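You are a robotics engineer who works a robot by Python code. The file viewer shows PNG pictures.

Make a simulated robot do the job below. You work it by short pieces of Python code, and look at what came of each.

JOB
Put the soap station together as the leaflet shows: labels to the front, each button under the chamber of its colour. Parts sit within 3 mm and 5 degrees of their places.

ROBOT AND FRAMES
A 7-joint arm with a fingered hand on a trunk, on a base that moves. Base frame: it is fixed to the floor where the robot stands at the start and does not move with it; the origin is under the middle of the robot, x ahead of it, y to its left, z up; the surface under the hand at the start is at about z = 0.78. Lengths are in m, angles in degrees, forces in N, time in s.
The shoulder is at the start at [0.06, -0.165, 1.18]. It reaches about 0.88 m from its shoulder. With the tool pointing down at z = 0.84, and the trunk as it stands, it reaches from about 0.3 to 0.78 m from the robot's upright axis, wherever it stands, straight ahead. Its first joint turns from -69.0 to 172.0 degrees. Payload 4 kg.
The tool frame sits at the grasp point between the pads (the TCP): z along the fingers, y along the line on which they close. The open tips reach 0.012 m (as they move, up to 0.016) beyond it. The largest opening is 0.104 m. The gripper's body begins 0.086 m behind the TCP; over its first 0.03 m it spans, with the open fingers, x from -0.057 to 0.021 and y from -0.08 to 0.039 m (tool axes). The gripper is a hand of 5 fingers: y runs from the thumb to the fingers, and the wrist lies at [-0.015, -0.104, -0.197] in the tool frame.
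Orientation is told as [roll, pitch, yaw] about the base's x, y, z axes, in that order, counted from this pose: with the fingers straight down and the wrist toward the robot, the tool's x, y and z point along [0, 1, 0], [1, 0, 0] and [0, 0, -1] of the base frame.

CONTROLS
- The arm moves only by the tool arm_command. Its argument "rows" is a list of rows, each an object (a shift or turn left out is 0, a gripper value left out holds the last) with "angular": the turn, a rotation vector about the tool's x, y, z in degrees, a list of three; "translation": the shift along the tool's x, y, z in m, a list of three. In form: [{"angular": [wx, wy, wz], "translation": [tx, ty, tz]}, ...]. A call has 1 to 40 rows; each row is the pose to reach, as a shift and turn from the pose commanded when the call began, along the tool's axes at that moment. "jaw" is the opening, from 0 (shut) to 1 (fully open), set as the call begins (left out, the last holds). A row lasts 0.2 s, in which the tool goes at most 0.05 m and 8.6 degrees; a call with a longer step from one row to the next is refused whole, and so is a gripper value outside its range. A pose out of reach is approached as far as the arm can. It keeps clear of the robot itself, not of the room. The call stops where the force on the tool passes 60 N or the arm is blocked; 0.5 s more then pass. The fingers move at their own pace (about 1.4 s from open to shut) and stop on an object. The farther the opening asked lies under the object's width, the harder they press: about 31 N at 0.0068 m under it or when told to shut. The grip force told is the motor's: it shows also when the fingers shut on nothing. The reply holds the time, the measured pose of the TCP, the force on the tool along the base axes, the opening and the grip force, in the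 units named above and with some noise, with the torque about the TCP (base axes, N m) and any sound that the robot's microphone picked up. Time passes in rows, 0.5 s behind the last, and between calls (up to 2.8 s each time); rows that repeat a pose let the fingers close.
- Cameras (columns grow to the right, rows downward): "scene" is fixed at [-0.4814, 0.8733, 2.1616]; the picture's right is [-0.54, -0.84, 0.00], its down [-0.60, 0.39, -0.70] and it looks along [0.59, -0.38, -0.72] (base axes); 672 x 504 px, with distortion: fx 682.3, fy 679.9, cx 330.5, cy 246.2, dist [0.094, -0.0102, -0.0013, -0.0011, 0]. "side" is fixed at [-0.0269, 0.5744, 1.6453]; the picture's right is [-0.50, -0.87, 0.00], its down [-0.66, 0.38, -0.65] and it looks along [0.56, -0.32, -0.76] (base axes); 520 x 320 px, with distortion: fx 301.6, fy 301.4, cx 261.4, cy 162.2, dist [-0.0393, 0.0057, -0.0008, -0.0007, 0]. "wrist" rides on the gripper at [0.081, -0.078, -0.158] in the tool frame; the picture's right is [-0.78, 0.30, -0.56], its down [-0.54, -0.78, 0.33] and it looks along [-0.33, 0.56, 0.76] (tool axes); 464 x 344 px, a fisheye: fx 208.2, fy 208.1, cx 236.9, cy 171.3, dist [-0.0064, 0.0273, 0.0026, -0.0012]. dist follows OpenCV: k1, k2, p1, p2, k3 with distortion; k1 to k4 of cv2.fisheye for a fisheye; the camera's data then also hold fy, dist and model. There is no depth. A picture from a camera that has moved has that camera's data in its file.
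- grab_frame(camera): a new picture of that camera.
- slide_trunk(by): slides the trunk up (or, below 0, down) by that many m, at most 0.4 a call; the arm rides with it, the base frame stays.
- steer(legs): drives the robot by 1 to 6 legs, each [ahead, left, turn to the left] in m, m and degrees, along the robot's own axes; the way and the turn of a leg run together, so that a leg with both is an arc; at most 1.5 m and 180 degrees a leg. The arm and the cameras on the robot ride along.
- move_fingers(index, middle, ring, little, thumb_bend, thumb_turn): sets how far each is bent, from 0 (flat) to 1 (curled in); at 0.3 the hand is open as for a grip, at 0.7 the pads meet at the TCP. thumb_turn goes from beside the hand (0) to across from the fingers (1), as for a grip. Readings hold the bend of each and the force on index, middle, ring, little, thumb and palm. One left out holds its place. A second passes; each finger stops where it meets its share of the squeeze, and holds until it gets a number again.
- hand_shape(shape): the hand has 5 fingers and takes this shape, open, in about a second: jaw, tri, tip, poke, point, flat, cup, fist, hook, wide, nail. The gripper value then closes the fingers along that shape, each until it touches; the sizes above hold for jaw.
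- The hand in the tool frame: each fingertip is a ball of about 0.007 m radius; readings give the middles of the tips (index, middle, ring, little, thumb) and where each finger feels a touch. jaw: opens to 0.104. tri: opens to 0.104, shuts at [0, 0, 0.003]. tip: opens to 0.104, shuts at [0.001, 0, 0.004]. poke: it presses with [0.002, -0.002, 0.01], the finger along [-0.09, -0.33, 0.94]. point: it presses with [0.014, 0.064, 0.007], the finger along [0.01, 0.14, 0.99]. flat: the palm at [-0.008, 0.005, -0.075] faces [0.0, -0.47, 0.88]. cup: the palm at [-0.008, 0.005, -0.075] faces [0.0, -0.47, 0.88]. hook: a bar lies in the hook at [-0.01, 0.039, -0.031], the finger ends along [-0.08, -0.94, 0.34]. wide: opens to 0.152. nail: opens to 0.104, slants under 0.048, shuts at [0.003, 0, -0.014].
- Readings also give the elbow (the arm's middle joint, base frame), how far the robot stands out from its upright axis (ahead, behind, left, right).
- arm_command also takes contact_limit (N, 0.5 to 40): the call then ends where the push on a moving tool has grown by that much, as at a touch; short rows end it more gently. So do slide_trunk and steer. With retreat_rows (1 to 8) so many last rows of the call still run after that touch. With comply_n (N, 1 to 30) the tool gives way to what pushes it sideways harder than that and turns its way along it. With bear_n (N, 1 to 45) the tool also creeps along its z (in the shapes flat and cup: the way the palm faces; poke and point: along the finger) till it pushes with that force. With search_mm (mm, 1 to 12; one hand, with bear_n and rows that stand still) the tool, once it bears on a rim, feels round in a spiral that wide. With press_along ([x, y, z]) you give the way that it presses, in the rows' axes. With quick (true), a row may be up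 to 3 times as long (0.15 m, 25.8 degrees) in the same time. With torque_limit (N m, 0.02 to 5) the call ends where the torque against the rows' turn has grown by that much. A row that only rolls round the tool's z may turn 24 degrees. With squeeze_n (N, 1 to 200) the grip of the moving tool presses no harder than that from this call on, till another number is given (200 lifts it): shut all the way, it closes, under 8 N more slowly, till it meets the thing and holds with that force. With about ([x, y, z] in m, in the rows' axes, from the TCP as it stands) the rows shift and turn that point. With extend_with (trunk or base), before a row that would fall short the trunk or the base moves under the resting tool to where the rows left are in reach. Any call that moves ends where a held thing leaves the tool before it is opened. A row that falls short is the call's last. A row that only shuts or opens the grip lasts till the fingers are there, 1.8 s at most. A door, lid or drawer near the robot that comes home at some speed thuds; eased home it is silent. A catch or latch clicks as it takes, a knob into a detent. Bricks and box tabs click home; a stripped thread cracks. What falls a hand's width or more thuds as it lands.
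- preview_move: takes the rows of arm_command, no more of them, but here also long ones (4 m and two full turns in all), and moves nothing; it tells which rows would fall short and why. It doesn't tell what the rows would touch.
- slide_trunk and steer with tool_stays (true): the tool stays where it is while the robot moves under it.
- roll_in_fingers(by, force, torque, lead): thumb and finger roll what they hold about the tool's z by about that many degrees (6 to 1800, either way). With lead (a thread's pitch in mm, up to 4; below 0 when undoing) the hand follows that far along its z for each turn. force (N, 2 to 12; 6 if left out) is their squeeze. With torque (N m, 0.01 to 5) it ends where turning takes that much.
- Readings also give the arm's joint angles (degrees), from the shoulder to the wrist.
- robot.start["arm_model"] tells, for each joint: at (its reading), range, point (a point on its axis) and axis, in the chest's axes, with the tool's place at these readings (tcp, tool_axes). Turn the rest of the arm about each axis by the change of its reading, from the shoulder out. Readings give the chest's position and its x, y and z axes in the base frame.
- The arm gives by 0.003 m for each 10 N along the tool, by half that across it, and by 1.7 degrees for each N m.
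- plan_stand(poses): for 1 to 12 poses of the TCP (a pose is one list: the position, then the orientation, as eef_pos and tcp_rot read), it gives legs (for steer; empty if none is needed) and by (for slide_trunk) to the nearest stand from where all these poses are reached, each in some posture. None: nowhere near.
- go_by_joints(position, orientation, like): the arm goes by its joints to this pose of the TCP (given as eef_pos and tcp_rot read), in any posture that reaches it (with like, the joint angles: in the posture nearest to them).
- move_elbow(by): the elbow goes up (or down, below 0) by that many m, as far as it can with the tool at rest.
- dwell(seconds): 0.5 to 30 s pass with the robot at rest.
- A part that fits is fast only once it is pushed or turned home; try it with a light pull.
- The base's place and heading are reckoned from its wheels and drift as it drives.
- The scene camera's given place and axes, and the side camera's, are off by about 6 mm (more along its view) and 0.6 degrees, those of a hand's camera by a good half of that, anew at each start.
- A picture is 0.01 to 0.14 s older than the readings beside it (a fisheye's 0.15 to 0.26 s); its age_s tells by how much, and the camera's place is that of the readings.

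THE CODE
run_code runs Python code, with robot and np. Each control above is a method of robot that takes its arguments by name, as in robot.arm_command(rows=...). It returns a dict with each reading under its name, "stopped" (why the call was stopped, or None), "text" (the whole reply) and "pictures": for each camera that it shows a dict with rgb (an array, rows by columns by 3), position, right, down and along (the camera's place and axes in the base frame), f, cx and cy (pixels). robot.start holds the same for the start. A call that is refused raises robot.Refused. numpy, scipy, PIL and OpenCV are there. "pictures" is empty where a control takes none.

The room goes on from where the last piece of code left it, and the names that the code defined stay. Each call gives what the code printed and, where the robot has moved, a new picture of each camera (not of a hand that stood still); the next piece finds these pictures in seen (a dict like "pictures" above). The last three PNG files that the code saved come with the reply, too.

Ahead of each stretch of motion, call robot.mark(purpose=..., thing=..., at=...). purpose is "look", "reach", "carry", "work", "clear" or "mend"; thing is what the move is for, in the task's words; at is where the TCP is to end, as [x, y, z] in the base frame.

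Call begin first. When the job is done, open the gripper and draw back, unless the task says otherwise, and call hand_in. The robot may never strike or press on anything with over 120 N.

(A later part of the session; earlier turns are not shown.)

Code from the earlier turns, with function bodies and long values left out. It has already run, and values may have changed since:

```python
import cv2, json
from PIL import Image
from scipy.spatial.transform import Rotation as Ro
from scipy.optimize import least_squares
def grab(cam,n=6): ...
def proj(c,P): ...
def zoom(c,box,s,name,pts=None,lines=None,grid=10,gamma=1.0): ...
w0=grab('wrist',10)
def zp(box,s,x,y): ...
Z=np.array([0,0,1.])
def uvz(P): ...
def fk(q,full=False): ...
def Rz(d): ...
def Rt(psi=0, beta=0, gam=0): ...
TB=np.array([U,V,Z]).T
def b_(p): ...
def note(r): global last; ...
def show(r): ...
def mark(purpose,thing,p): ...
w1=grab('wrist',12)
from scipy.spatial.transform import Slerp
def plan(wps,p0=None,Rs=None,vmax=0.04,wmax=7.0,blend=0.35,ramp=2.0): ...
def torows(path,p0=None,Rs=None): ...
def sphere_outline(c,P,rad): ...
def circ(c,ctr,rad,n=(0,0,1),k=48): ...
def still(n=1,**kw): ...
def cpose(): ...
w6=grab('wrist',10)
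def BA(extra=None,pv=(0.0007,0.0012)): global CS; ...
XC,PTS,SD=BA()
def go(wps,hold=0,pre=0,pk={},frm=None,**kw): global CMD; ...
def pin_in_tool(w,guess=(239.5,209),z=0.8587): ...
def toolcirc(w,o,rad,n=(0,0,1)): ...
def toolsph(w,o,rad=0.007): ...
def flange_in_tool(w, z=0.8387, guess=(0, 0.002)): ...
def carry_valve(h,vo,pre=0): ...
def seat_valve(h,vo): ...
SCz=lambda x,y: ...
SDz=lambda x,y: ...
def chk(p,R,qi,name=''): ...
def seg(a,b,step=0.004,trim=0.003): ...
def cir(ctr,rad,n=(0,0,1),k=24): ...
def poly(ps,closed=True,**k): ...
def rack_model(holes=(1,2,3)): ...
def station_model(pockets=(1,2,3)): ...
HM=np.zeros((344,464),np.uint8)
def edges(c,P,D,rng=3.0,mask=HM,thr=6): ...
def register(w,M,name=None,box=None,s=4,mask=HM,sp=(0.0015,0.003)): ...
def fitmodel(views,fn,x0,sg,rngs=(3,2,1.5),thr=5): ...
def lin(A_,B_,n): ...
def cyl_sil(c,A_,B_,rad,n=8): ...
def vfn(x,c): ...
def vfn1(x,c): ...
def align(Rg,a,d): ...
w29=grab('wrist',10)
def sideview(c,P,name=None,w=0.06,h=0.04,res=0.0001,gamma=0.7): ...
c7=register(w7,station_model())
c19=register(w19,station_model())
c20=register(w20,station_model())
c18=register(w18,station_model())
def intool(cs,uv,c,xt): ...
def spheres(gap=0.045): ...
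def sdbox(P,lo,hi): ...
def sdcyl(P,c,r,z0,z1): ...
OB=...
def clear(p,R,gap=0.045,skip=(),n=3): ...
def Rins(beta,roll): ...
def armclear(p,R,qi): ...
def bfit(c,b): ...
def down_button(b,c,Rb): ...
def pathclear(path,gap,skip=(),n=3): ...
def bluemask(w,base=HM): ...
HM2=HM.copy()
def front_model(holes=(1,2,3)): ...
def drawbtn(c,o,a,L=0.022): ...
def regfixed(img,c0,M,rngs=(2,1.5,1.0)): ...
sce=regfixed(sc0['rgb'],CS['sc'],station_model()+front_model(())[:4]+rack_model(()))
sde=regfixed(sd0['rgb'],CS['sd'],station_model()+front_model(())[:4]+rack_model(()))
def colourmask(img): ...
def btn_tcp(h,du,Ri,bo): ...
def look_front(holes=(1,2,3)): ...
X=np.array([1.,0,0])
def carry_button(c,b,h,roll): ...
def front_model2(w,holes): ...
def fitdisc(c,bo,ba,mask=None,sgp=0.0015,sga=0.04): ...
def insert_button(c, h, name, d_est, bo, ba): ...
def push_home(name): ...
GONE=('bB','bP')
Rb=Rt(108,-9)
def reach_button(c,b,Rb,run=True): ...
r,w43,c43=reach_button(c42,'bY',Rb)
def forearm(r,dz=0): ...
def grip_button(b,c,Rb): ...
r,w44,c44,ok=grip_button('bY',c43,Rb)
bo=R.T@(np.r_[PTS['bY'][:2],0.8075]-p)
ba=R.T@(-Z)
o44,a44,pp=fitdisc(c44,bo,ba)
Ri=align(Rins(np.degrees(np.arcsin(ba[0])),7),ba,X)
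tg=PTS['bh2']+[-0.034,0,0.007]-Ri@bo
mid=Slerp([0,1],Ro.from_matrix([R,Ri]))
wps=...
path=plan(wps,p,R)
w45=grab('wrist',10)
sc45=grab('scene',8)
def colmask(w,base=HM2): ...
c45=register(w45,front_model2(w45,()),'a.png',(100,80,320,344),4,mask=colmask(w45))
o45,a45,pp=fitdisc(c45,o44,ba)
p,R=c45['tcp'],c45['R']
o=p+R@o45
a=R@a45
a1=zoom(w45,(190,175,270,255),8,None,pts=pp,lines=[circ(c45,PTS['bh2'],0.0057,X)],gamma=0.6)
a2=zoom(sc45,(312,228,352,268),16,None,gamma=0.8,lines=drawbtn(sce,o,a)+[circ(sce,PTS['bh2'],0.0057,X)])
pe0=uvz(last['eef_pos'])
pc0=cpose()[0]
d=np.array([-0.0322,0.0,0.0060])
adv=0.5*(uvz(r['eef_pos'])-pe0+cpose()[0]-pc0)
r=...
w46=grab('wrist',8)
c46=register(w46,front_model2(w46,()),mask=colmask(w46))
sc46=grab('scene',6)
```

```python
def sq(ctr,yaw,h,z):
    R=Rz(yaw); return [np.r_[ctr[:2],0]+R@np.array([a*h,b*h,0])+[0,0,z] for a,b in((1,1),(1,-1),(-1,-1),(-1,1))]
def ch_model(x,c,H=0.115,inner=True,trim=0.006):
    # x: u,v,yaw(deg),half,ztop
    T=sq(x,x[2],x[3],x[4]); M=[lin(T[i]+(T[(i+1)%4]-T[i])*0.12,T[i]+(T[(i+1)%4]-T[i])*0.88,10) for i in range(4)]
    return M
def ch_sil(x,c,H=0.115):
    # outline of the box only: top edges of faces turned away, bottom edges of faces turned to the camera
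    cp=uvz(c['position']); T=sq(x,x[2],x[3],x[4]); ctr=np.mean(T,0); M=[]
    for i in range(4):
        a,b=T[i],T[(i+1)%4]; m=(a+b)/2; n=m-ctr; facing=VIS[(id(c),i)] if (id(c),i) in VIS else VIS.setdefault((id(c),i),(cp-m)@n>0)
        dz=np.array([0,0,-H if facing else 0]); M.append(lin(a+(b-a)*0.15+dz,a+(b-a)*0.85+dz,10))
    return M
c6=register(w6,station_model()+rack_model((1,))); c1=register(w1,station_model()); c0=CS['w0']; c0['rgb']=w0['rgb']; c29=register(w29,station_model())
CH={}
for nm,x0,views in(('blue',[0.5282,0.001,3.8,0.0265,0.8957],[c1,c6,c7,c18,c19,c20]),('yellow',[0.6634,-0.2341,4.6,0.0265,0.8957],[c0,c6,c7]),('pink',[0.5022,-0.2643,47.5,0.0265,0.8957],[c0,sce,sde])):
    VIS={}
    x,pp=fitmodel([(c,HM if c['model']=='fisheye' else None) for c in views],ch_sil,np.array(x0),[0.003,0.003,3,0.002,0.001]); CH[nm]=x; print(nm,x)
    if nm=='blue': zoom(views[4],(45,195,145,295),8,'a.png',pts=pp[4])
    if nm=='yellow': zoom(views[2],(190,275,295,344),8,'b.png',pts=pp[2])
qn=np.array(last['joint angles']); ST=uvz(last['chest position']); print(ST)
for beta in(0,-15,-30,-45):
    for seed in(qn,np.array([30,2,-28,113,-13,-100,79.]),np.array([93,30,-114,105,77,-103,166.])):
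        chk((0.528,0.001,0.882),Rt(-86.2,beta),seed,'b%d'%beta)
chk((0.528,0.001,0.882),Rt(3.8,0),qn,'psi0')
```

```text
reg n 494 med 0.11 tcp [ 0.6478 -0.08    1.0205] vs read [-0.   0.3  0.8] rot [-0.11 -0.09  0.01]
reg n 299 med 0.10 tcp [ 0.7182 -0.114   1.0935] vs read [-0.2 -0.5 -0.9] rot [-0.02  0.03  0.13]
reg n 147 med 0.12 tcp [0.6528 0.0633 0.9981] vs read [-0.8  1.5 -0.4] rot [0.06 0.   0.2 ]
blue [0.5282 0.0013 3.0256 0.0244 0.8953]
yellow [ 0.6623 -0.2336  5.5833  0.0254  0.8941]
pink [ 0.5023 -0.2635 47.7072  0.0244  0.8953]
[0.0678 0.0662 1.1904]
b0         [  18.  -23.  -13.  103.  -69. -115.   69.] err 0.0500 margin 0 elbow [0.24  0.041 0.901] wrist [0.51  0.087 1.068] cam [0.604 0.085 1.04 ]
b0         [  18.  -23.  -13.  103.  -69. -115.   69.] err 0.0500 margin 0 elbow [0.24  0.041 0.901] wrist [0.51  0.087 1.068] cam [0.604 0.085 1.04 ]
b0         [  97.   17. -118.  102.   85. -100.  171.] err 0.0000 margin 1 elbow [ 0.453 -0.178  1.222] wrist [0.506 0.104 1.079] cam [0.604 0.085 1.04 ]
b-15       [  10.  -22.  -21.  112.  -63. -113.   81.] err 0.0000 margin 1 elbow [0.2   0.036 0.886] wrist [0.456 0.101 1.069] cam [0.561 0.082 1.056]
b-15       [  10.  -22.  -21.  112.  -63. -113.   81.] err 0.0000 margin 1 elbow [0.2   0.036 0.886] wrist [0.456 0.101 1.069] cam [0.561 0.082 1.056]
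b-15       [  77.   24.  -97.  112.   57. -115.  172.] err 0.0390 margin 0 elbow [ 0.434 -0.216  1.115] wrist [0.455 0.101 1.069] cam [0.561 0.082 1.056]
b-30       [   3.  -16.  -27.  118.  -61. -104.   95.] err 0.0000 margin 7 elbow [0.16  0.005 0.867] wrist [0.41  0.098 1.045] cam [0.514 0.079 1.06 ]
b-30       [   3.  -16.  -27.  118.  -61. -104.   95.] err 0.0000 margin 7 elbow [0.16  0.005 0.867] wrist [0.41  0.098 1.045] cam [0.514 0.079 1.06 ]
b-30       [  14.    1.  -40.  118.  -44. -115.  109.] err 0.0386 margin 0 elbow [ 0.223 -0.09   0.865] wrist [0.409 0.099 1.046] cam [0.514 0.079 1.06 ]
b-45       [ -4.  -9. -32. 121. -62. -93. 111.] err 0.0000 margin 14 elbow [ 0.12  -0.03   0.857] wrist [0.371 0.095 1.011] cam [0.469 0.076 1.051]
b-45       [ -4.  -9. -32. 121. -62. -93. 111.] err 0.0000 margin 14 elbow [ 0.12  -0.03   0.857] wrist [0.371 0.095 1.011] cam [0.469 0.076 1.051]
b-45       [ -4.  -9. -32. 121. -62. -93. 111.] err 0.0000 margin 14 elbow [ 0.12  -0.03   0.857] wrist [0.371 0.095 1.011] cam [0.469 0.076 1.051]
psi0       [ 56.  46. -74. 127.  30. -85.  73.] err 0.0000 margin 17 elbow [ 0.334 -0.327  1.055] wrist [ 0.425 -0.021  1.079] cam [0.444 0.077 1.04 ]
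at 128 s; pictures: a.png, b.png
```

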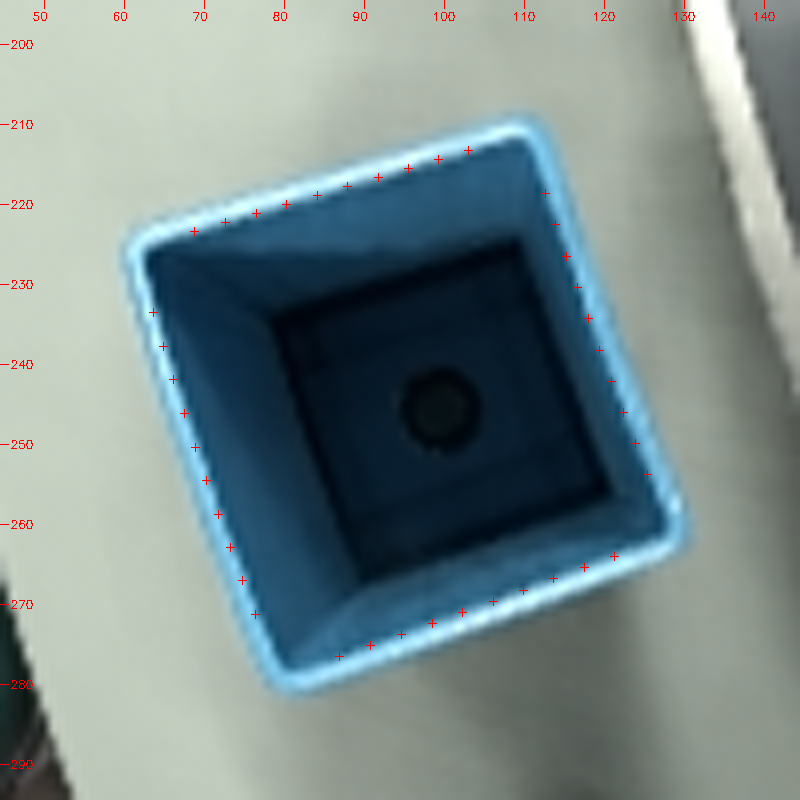

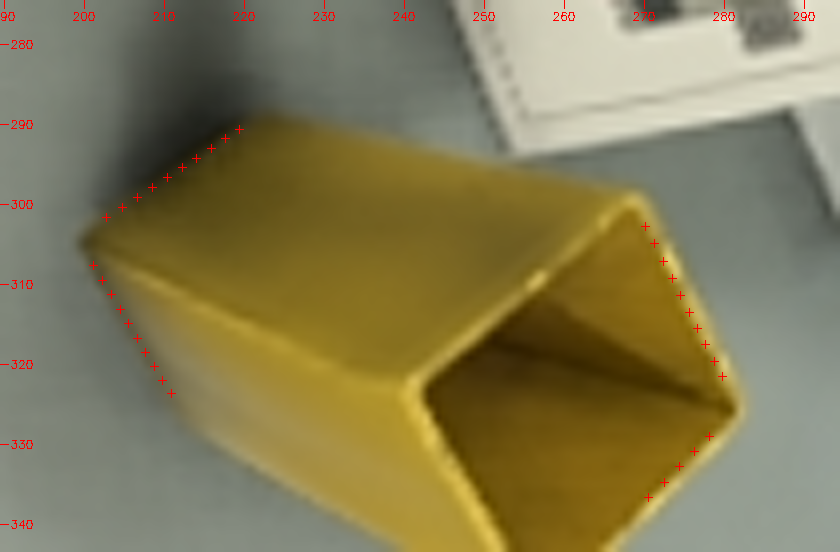

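```python
GONE=('bB','bP','bY'); OB['btn2']=lambda P: sdbox(P,PTS['bh2']+[-0.016,-0.0175,-0.0175],PTS['bh2']+[0,0.0175,0.0175])
Rc1=Rt(3.0,0,-10); print(Rc1)
p,R=c46['tcp'],c46['R']; frm=(p+np.array([0.0052,0.0,0.0005]),R); mid=Slerp([0,1],Ro.from_matrix([R,Rc1]))
pre=np.array([0.522,0.001,0.955])
wps=[(p+[-0.003,0,0.0005],R,0.006),(p+[-0.024,0,0.014],R,0.015),(np.array([0.545,-0.005,0.965]),mid(0.15).as_matrix()),(np.array([0.525,0.0,0.975]),mid(0.7).as_matrix()),(pre,Rc1)]
path=plan(wps,*frm); print(len(path),pathclear(path[4:],0.044,skip=GONE,n=4))
txt=robot.preview_move(rows=torows(path,*frm))['text'].split('\n')[0]; print(txt)
if 'every row' in txt:
    mark('reach','blue chamber',(0.528,0.001,0.882))
    r=go(wps,frm=frm,hold=1,pre=1,jaw=0.42)
    r=note(robot.hand_shape(shape='tri')); show(r); print(r['fingertips'])
    w47=grab('wrist',8); sc47=grab('scene',6); c47=register(w47,station_model()+rack_model())
    zoom(w47,(100,100,330,320),5,'a.png',gamma=0.8,lines=[proj(c47,np.array(sq(CH['blue'],CH['blue'][2],0.027,0.8955)*2)@TB.T)]+[sphere_outline(c47,b_(c47['tcp']+c47['R']@np.array(r['fingertips'][i])),0.007) for i in(0,1,4)])
    zoom(sc47,(280,170,400,300),7,'b.png',gamma=0.8)
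```

```text
[[-0.0523  0.9835  0.1734]
 [ 0.9986  0.0515  0.0091]
 [ 0.      0.1736 -0.9848]]
20 [(24.1, 'ttip', 'btn2', 0), (36.4, 'itip', 'btn2', 15), (37.4, 'itip', 'btn2', 14), (38.7, 'ttip', 'btn2', 1)]
every row is in reach
t 134.7 uvz [ 0.5217 -0.0018  0.9552] rot [0.0, -10.2, 27.4] F [0.6 0.7 0.3] T [0.0, -0.03, 0.01] gap 0.0445 grip 0.1 stop None
  q [42.2, 41.1, -52.8, 138.4, 20.4, -98.5, 62.8] ff [0.0, 0.0, 0.1, 0.0, 0.0, 0.0] bend [0.53, 0.93, 0.95, 0.96, 0.53, 1.0]
   joints allow a turn about the tool's z of: [20.0, -250.0]
   cam pose [ 0.5227 -0.0002  0.9556] err mm [ 0.7 -1.2  0.6] rot err [ 0.11 -0.23  0.05]
t 135.6 uvz [ 0.5218 -0.0018  0.9553] rot [-0.2, -10.1, 27.5] F [ 0.1 -0.6  0.3] T [-0.06, 0.02, -0.01] gap 0.0944 grip 0.1 stop None
  q [42.3, 41.1, -52.8, 138.4, 20.3, -98.5, 62.7] ff [0.0, 0.0, 0.1, 0.0, 0.1, 0.1] bend [0.32, 0.34, 0.95, 0.96, 0.33, 0.98]
[[0.0084, 0.057, 0.0028], [-0.0077, 0.0542, 0.0041], [-0.0244, -0.0062, -0.0543], [-0.0361, -0.0091, -0.061], [0.0002, -0.0591, 0.0012]]
reg n 377 med 0.11 tcp [0.5215 0.0002 0.9559] vs read [-0.7 -0.3 -0.1] rot [-0.11  0.11 -0.12]
at 136 s; pictures: scene, wrist, side, a.png, b.png
```

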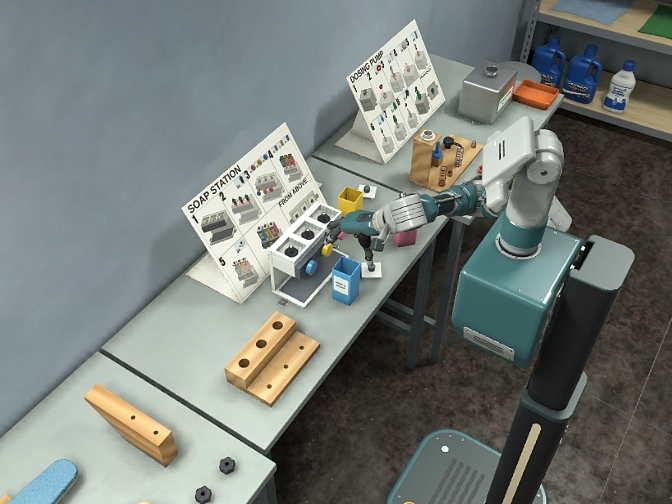

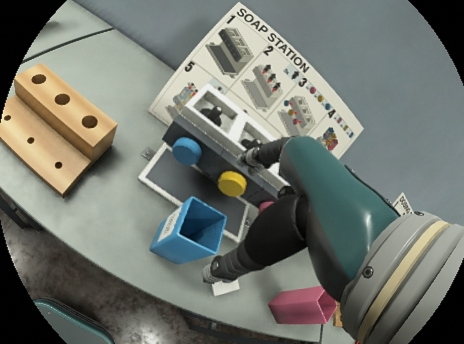

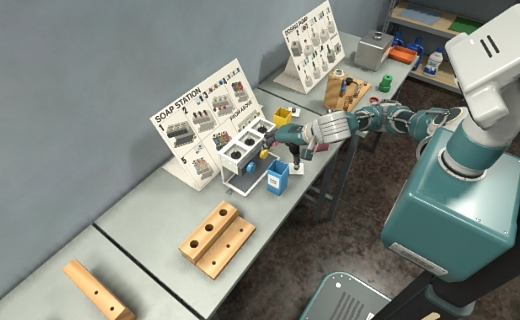

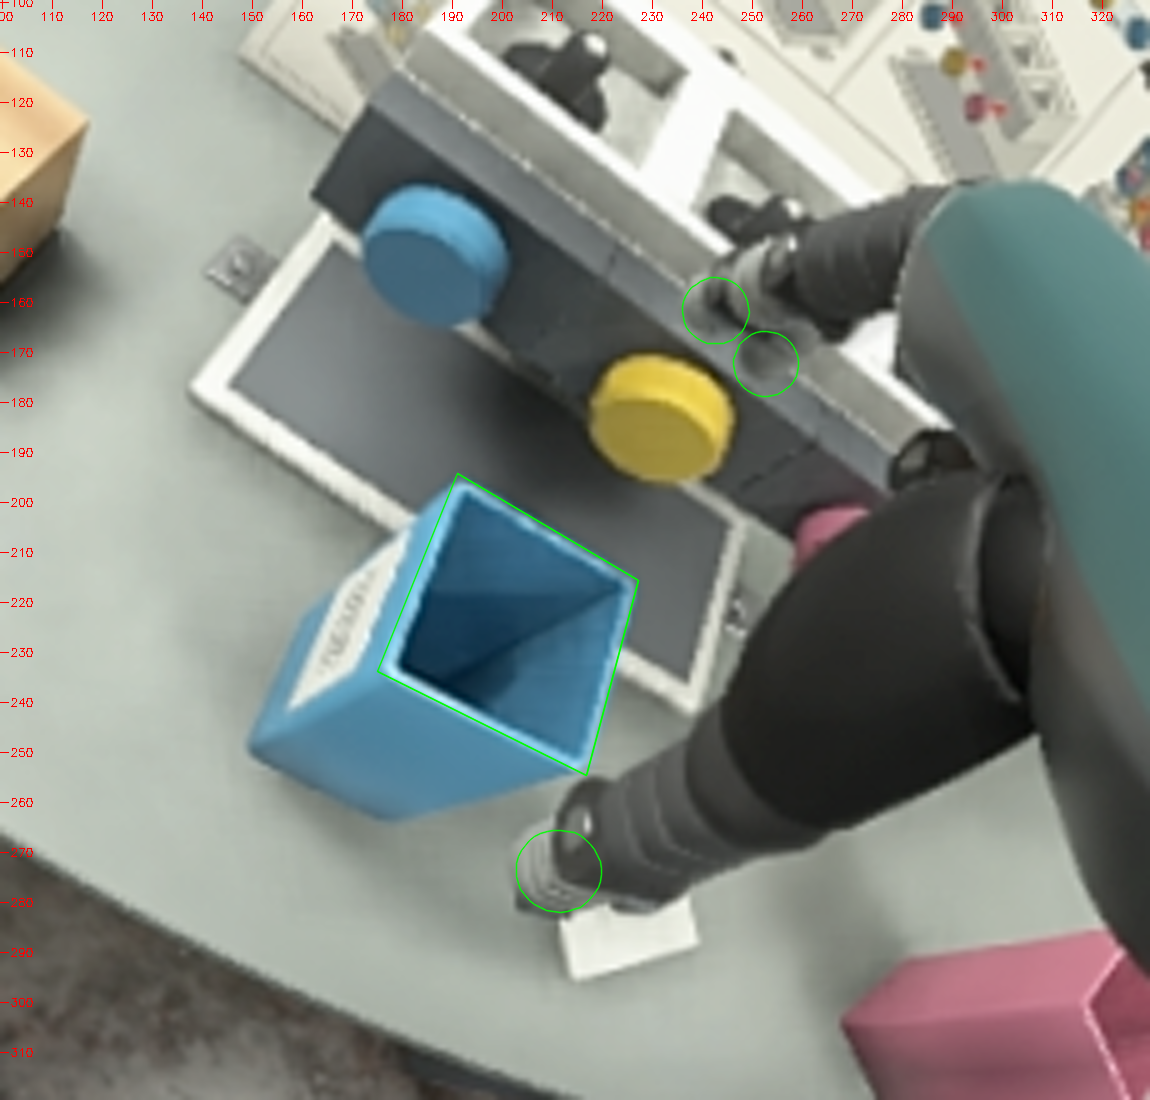

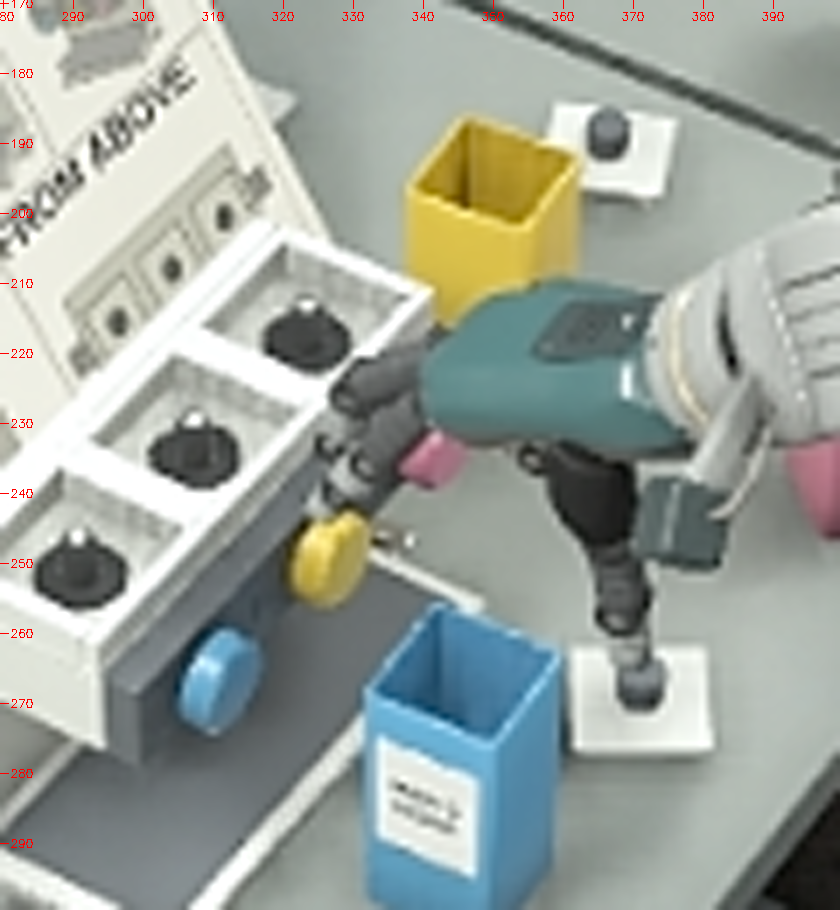

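```python
tp=np.array([c47['tcp']+c47['R']@np.array(t) for t in last['fingertips']])
zoom(sc47,(315,205,380,270),16,'a.png',gamma=0.7,pts=proj(sce,tp@TB.T))
sd47=grab('side',8); zoom(sd47,(253,122,308,172),18,'b.png',gamma=0.7,pts=proj(sde,tp@TB.T))
```

```text
at 136 s; pictures: a.png, b.png
```

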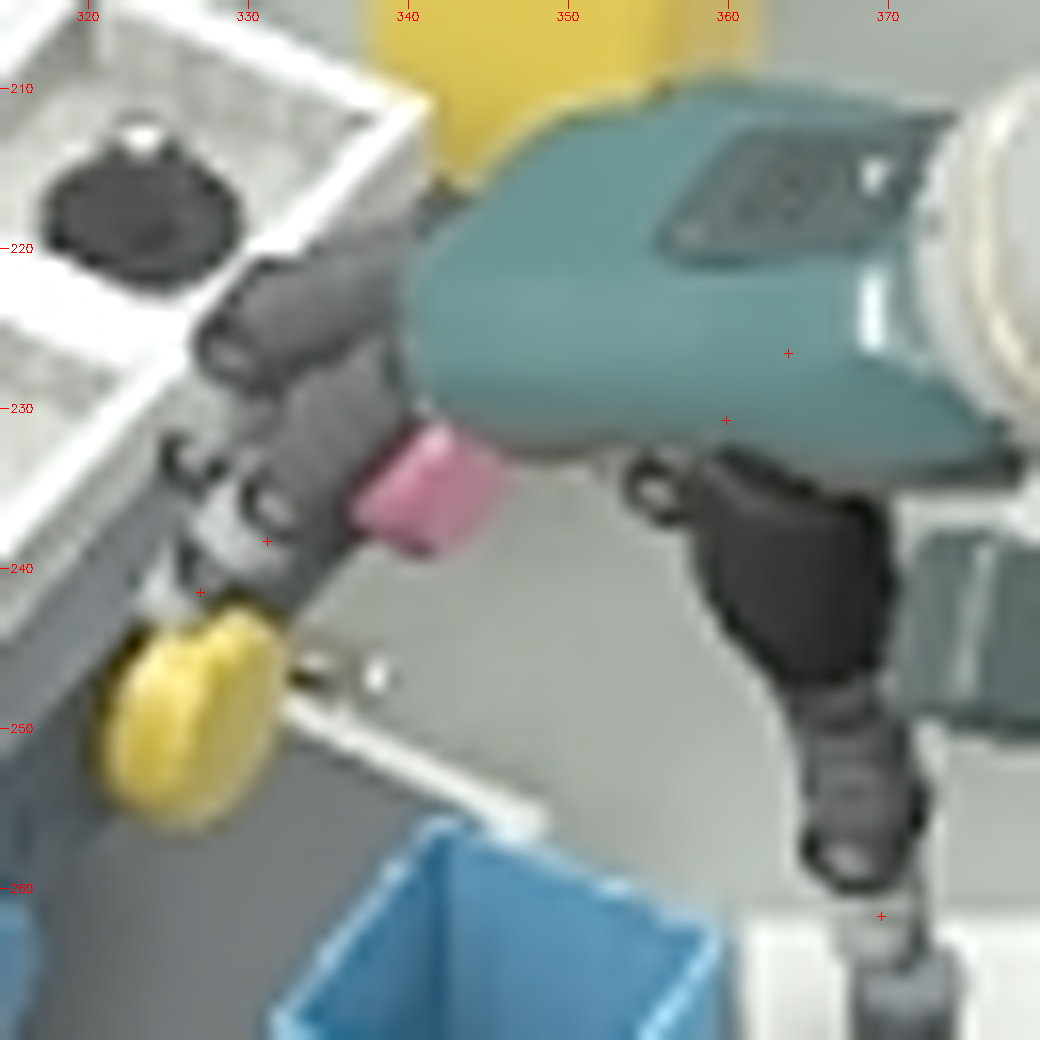

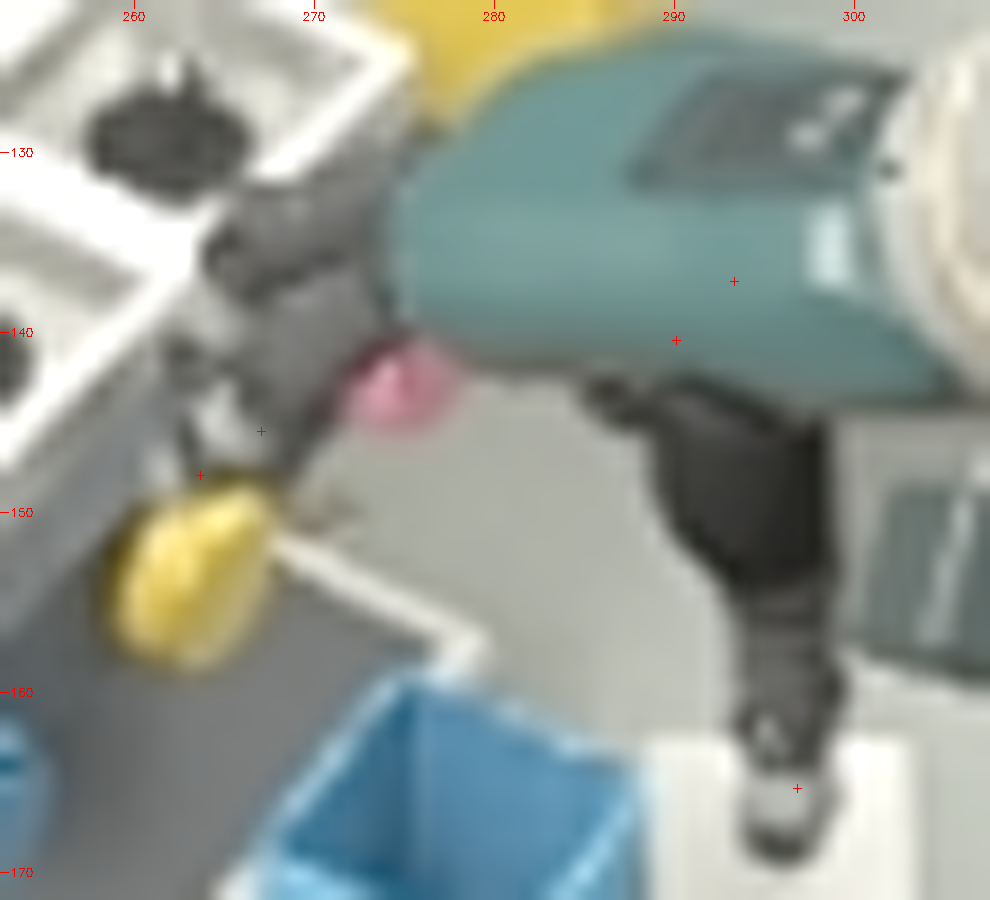

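```python
for nm,xy,xt in(('mid pip',(240,335),-0.008),('mid dip',(197,460),-0.008),('idx pip',(282,495),0.011),('idx dip',(215,555),0.009),('th ip',(855,845),0),('ring dip',(660,490),-0.025)):
    print(nm,intool(sce,zp((315,205),16,*xy),c47,xt))
def chain(mcp,pip,dip,tip,ytip):
    L=[np.linalg.norm(np.subtract(b,a)) for a,b in((mcp,pip),(pip,dip),(dip,tip))]
    ang=[np.arctan2(b[0]-a[0],b[1]-a[1]) for a,b in((mcp,pip),(pip,dip),(dip,tip))]; k=(ang[2]-ang[1])/(ang[1]-ang[0])
    def f(x):
        a=[x[0],x[0]+x[1],x[0]+x[1]*(1+min(max(k,0.5),1.0))]; P=[np.array(mcp)]
        for l,t in zip(L,a): P.append(P[-1]+l*np.array([np.sin(t),np.cos(t)]))
        return P
    s=least_squares(lambda x:f(x)[3]-np.array([ytip,tip[1]]),[ang[0],ang[1]-ang[0]]); return np.array(f(s.x)),L,k
mp=intool(sce,zp((315,205),16,240,335),c47,-0.008)[1:]; md=intool(sce,zp((315,205),16,197,460),c47,-0.008)[1:]
for y in(0.054,0.038,0.034): print(y,chain((0.0366,-0.0833),mp,md,(0.0542,0.0041),y))
```

```text
mid pip [-0.008   0.0664 -0.0364]
mid dip [-0.008   0.0686 -0.0047]
idx pip [ 0.011   0.0469 -0.031 ]
idx dip [ 0.009   0.0558 -0.0077]
th ip [-0.     -0.0518 -0.0105]
ring dip [-0.025   0.0008 -0.0317]
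0.054 (array([[ 0.0366, -0.0833],
       [ 0.0698, -0.0387],
       [ 0.0666, -0.0071],
       [ 0.054 ,  0.0041]]), [np.float64(0.055566626674650677), np.float64(0.03177624899197512), np.float64(0.016876018487783185)], np.float64(2.1973576846070126))
0.038 (array([[ 0.0366, -0.0833],
       [ 0.0624, -0.0341],
       [ 0.0529, -0.0037],
       [ 0.038 ,  0.0041]]), [np.float64(0.055566626674650677), np.float64(0.03177624899197512), np.float64(0.016876018487783185)], np.float64(2.1973576846070126))
0.034 (array([[ 0.0366, -0.0833],
       [ 0.0601, -0.0329],
       [ 0.0493, -0.0031],
       [ 0.034 ,  0.0041]]), [np.float64(0.055566626674650677), np.float64(0.03177624899197512), np.float64(0.016876018487783185)], np.float64(2.1973576846070126))
at 136 s; pictures: none, as the robot has not moved
```

```python
Rc1=Rt(3.0,0,-4); PINC=np.array([0.0004,-0.0003,0.0035])
g=np.array([0.5282,0.0013,0.8812])-Rc1@PINC; print(g)
mark('reach','blue chamber',g)
r=note(robot.hand_shape(shape='tip'))
r=go([(g+[-0.001,0,0.04],Rc1,0.012),(g+[0,0,0.022],Rc1,0.012)],frm=(c47['tcp'],c47['R']),jaw=0.63,hold=1); print(r['fingertips'])
w48=grab('wrist',8); c48=register(w48,station_model()+rack_model()); print(c48['tcp']-g)
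zoom(w48,(130,110,310,300),6,'a.png',gamma=0.8,lines=[proj(c48,np.array(sq(CH['blue'],CH['blue'][2],0.027,0.8955)*2)@TB.T)]+[sphere_outline(c48,b_(c48['tcp']+c48['R']@np.array(r['fingertips'][i])),0.007) for i in(0,4)])
sc48=grab('scene',6); zoom(sc48,(310,220,380,290),14,'b.png',gamma=0.7)
```

```text
[0.5283 0.0009 0.8847]
t 138.8 uvz [ 0.5277 -0.0005  0.9059] rot [0.2, -4.0, 27.5] F [0.2 0.7 0. ] T [0.05, 0.03, 0.01] gap 0.0677 grip 0.1 stop None
  q [38.9, 40.5, -54.0, 131.9, 21.5, -94.0, 61.4] ff [0.0, 0.1, 0.0, 0.0, 0.0, 0.1] bend [0.45, 0.93, 0.95, 0.96, 0.44, 1.0]
   joints allow a turn about the tool's z of: [30.0, -250.0]
   cam pose [0.5291 0.0016 0.9067] err mm [0.8 0.7 0. ] rot err [0.16 0.05 0.01]
[[-0.0005, 0.039, 0.0037], [-0.0085, -0.0038, -0.0474], [-0.0244, -0.0062, -0.0543], [-0.0358, -0.008, -0.0622], [0.0, -0.0409, 0.0029]]
reg n 344 med 0.11 tcp [0.528  0.0011 0.9077] vs read [-1.  -0.5  0.9] rot [-0.06  0.19 -0.12]
[-0.0003  0.0002  0.023 ]
at 139 s; pictures: scene, wrist, side, a.png, b.png
```

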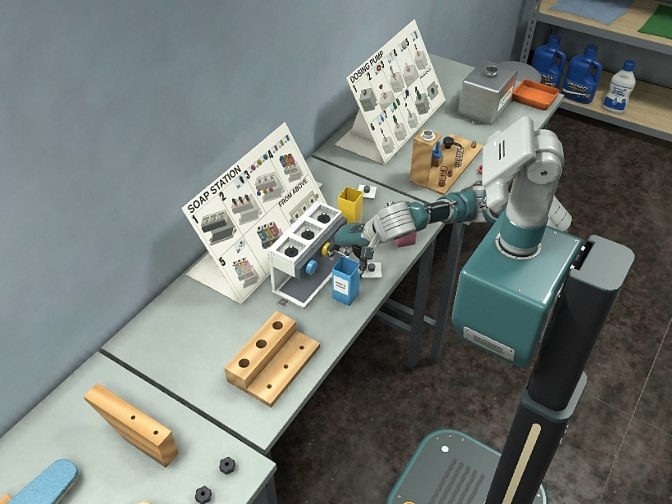

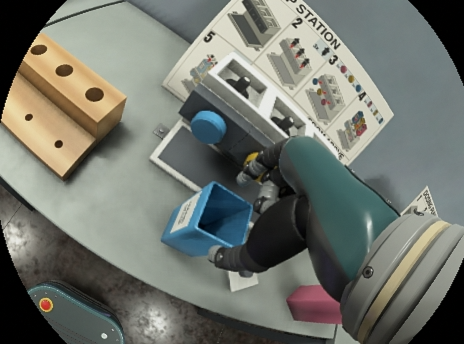

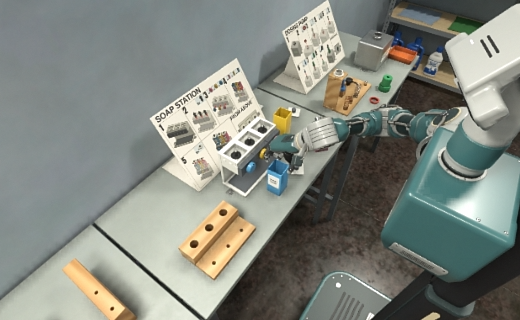

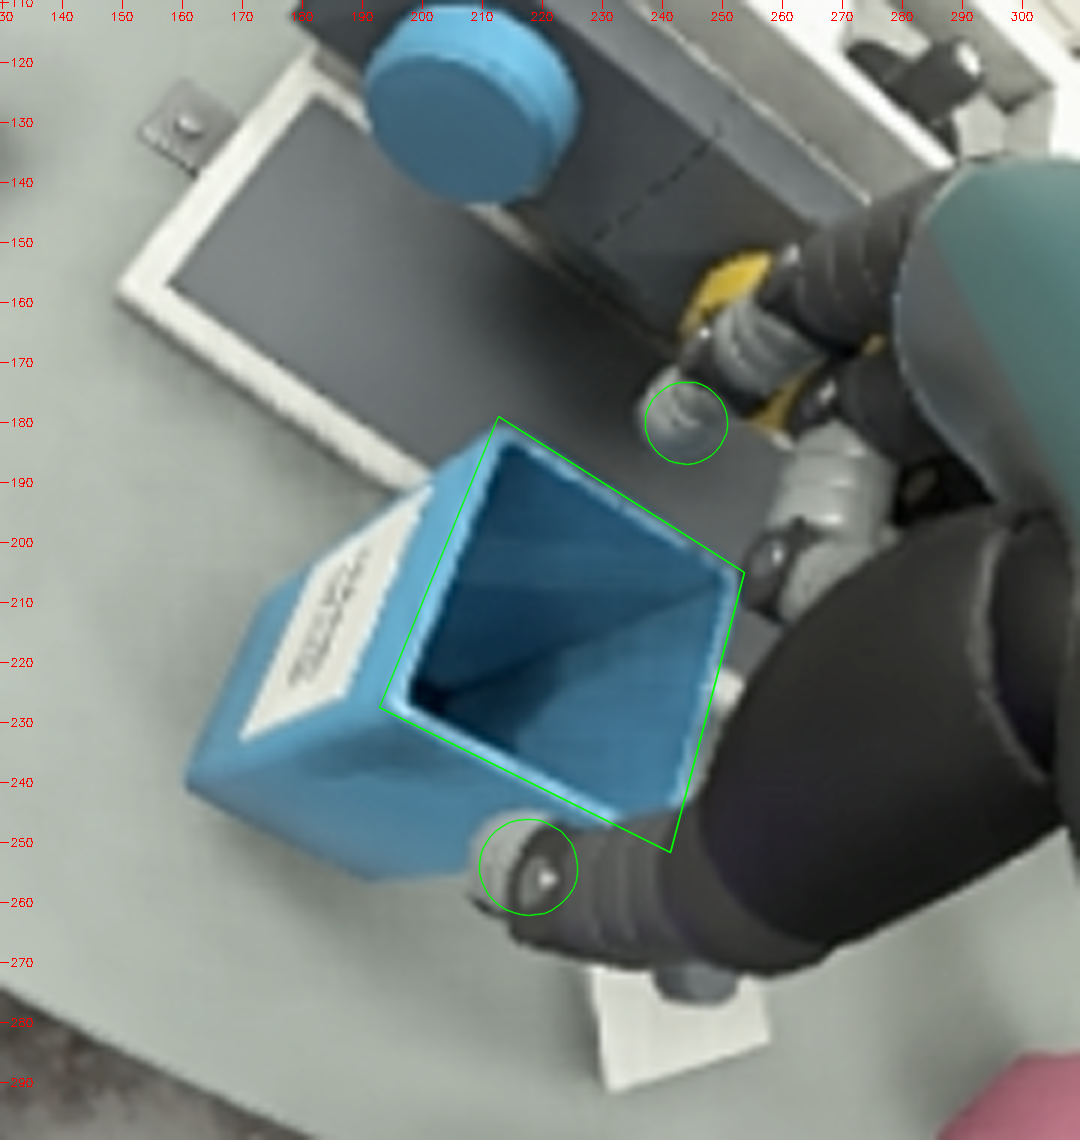

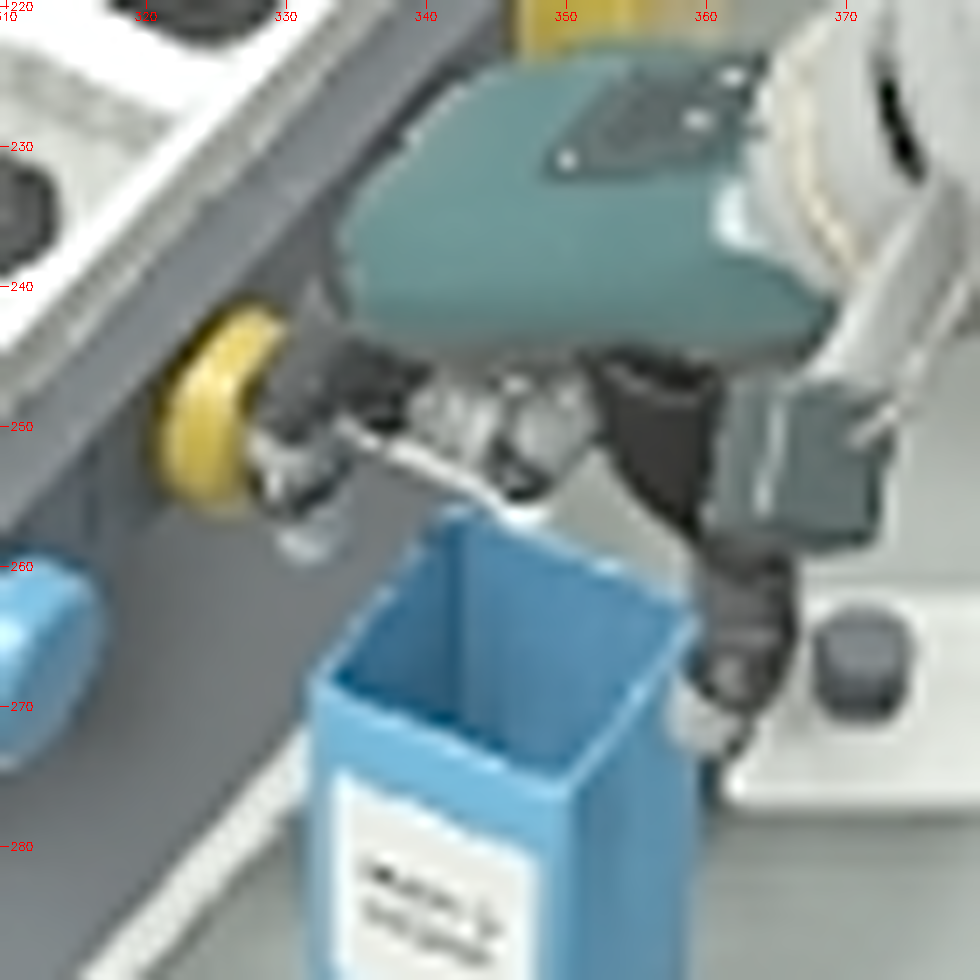

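```python
for nm,xy,xt in(('idx pip',(300,390),0.004),('idx dip',(297,480),0.001),('idx tip',(308,535),0)): print(nm,intool(sce,zp((310,220),14,*xy),c48,xt))
g=g+np.array([0.0003,0,0.0005])
r=go([(g,Rc1,0.005)],frm=(c48['tcp'],c48['R']),pk=dict(ramp=1),contact_limit=3)
w49=grab('wrist',8); c49=register(w49,station_model()+rack_model()); print(c49['tcp']-g)
if not r['stopped'] and max(r['finger forces'])<0.5 and np.abs((c49['tcp']-g)[:2]).max()<0.0015:
    r=still(1,jaw=0,squeeze_n=20); print(np.array(r['fingertips'])[[0,4]])
w50=grab('wrist',8); c50=register(w50,station_model()+rack_model()); sc50=grab('scene',6)
def boxlines(c,T,H=0.115,R=np.eye(3)):
    T=np.array(T); B=T-H*R[:,2]; return [proj(c,np.vstack([T,T[:1]])@TB.T),proj(c,np.vstack([B,B[:1]])@TB.T)]
zoom(w50,(150,140,300,290),7,'a.png',gamma=0.8,lines=boxlines(c50,sq(CH['blue'],CH['blue'][2],0.027,0.8955)))
zoom(sc50,(310,230,380,310),12,'b.png',gamma=0.7,lines=boxlines(sce,sq(CH['blue'],CH['blue'][2],0.027,0.8955)))
```

```text
idx pip [ 0.004   0.0436 -0.0328]
idx dip [ 0.001   0.044  -0.0054]
idx tip [-0.      0.0413  0.0089]
t 140.3 uvz [0.5287 0.0007 0.8834] rot [0.2, -4.0, 27.5] F [-0.7  0.7  0.1] T [-0.01, -0.02, 0.02] gap 0.0677 grip 0.0 stop None
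  q [37.0, 41.4, -56.1, 130.2, 18.8, -90.2, 62.3] ff [0.1, 0.0, 0.0, 0.0, 0.1, 0.0] bend [0.45, 0.93, 0.95, 0.96, 0.44, 1.0]
   joints allow a turn about the tool's z of: [30.0, -250.0]
   cam pose [0.5287 0.0016 0.8825] err mm [ 0.2  0.7 -2.7] rot err [0.12 0.05 0.06]
reg n 342 med 0.11 tcp [0.5283 0.0008 0.8855] vs read [-0.4 -0.9  3. ] rot [-0.03  0.23 -0.05]
[-0.0003 -0.0001  0.0003]
t 142.0 uvz [0.5285 0.0007 0.8837] rot [0.2, -4.0, 27.5] F [-0.1 -0.3  0. ] T [-0.01, 0.05, 0.01] gap 0.0447 grip 20.3 stop None
  q [37.0, 41.4, -56.1, 130.2, 18.8, -90.2, 62.3] ff [19.6, 0.0, 0.0, 0.0, 19.7, 0.1] bend [0.52, 0.97, 0.99, 1.0, 0.53, 1.0]
   mean force: [-0.04, -0.03, 0.25] | touch: [[-0.0008, 0.0254, 0.0036], -, -, -, [-0.0002, -0.0274, 0.0024]] | joints allow a turn about the tool's z of: [30.0, -250.0]
[[-0.001   0.0295  0.0034]
 [ 0.0002 -0.0325  0.0029]]
reg n 343 med 0.10 tcp [0.5283 0.0007 0.8842] vs read [-0.3 -1.1  1.5] rot [-0.07  0.2  -0.05]
at 142 s; pictures: scene, wrist, side, a.png, b.png
```

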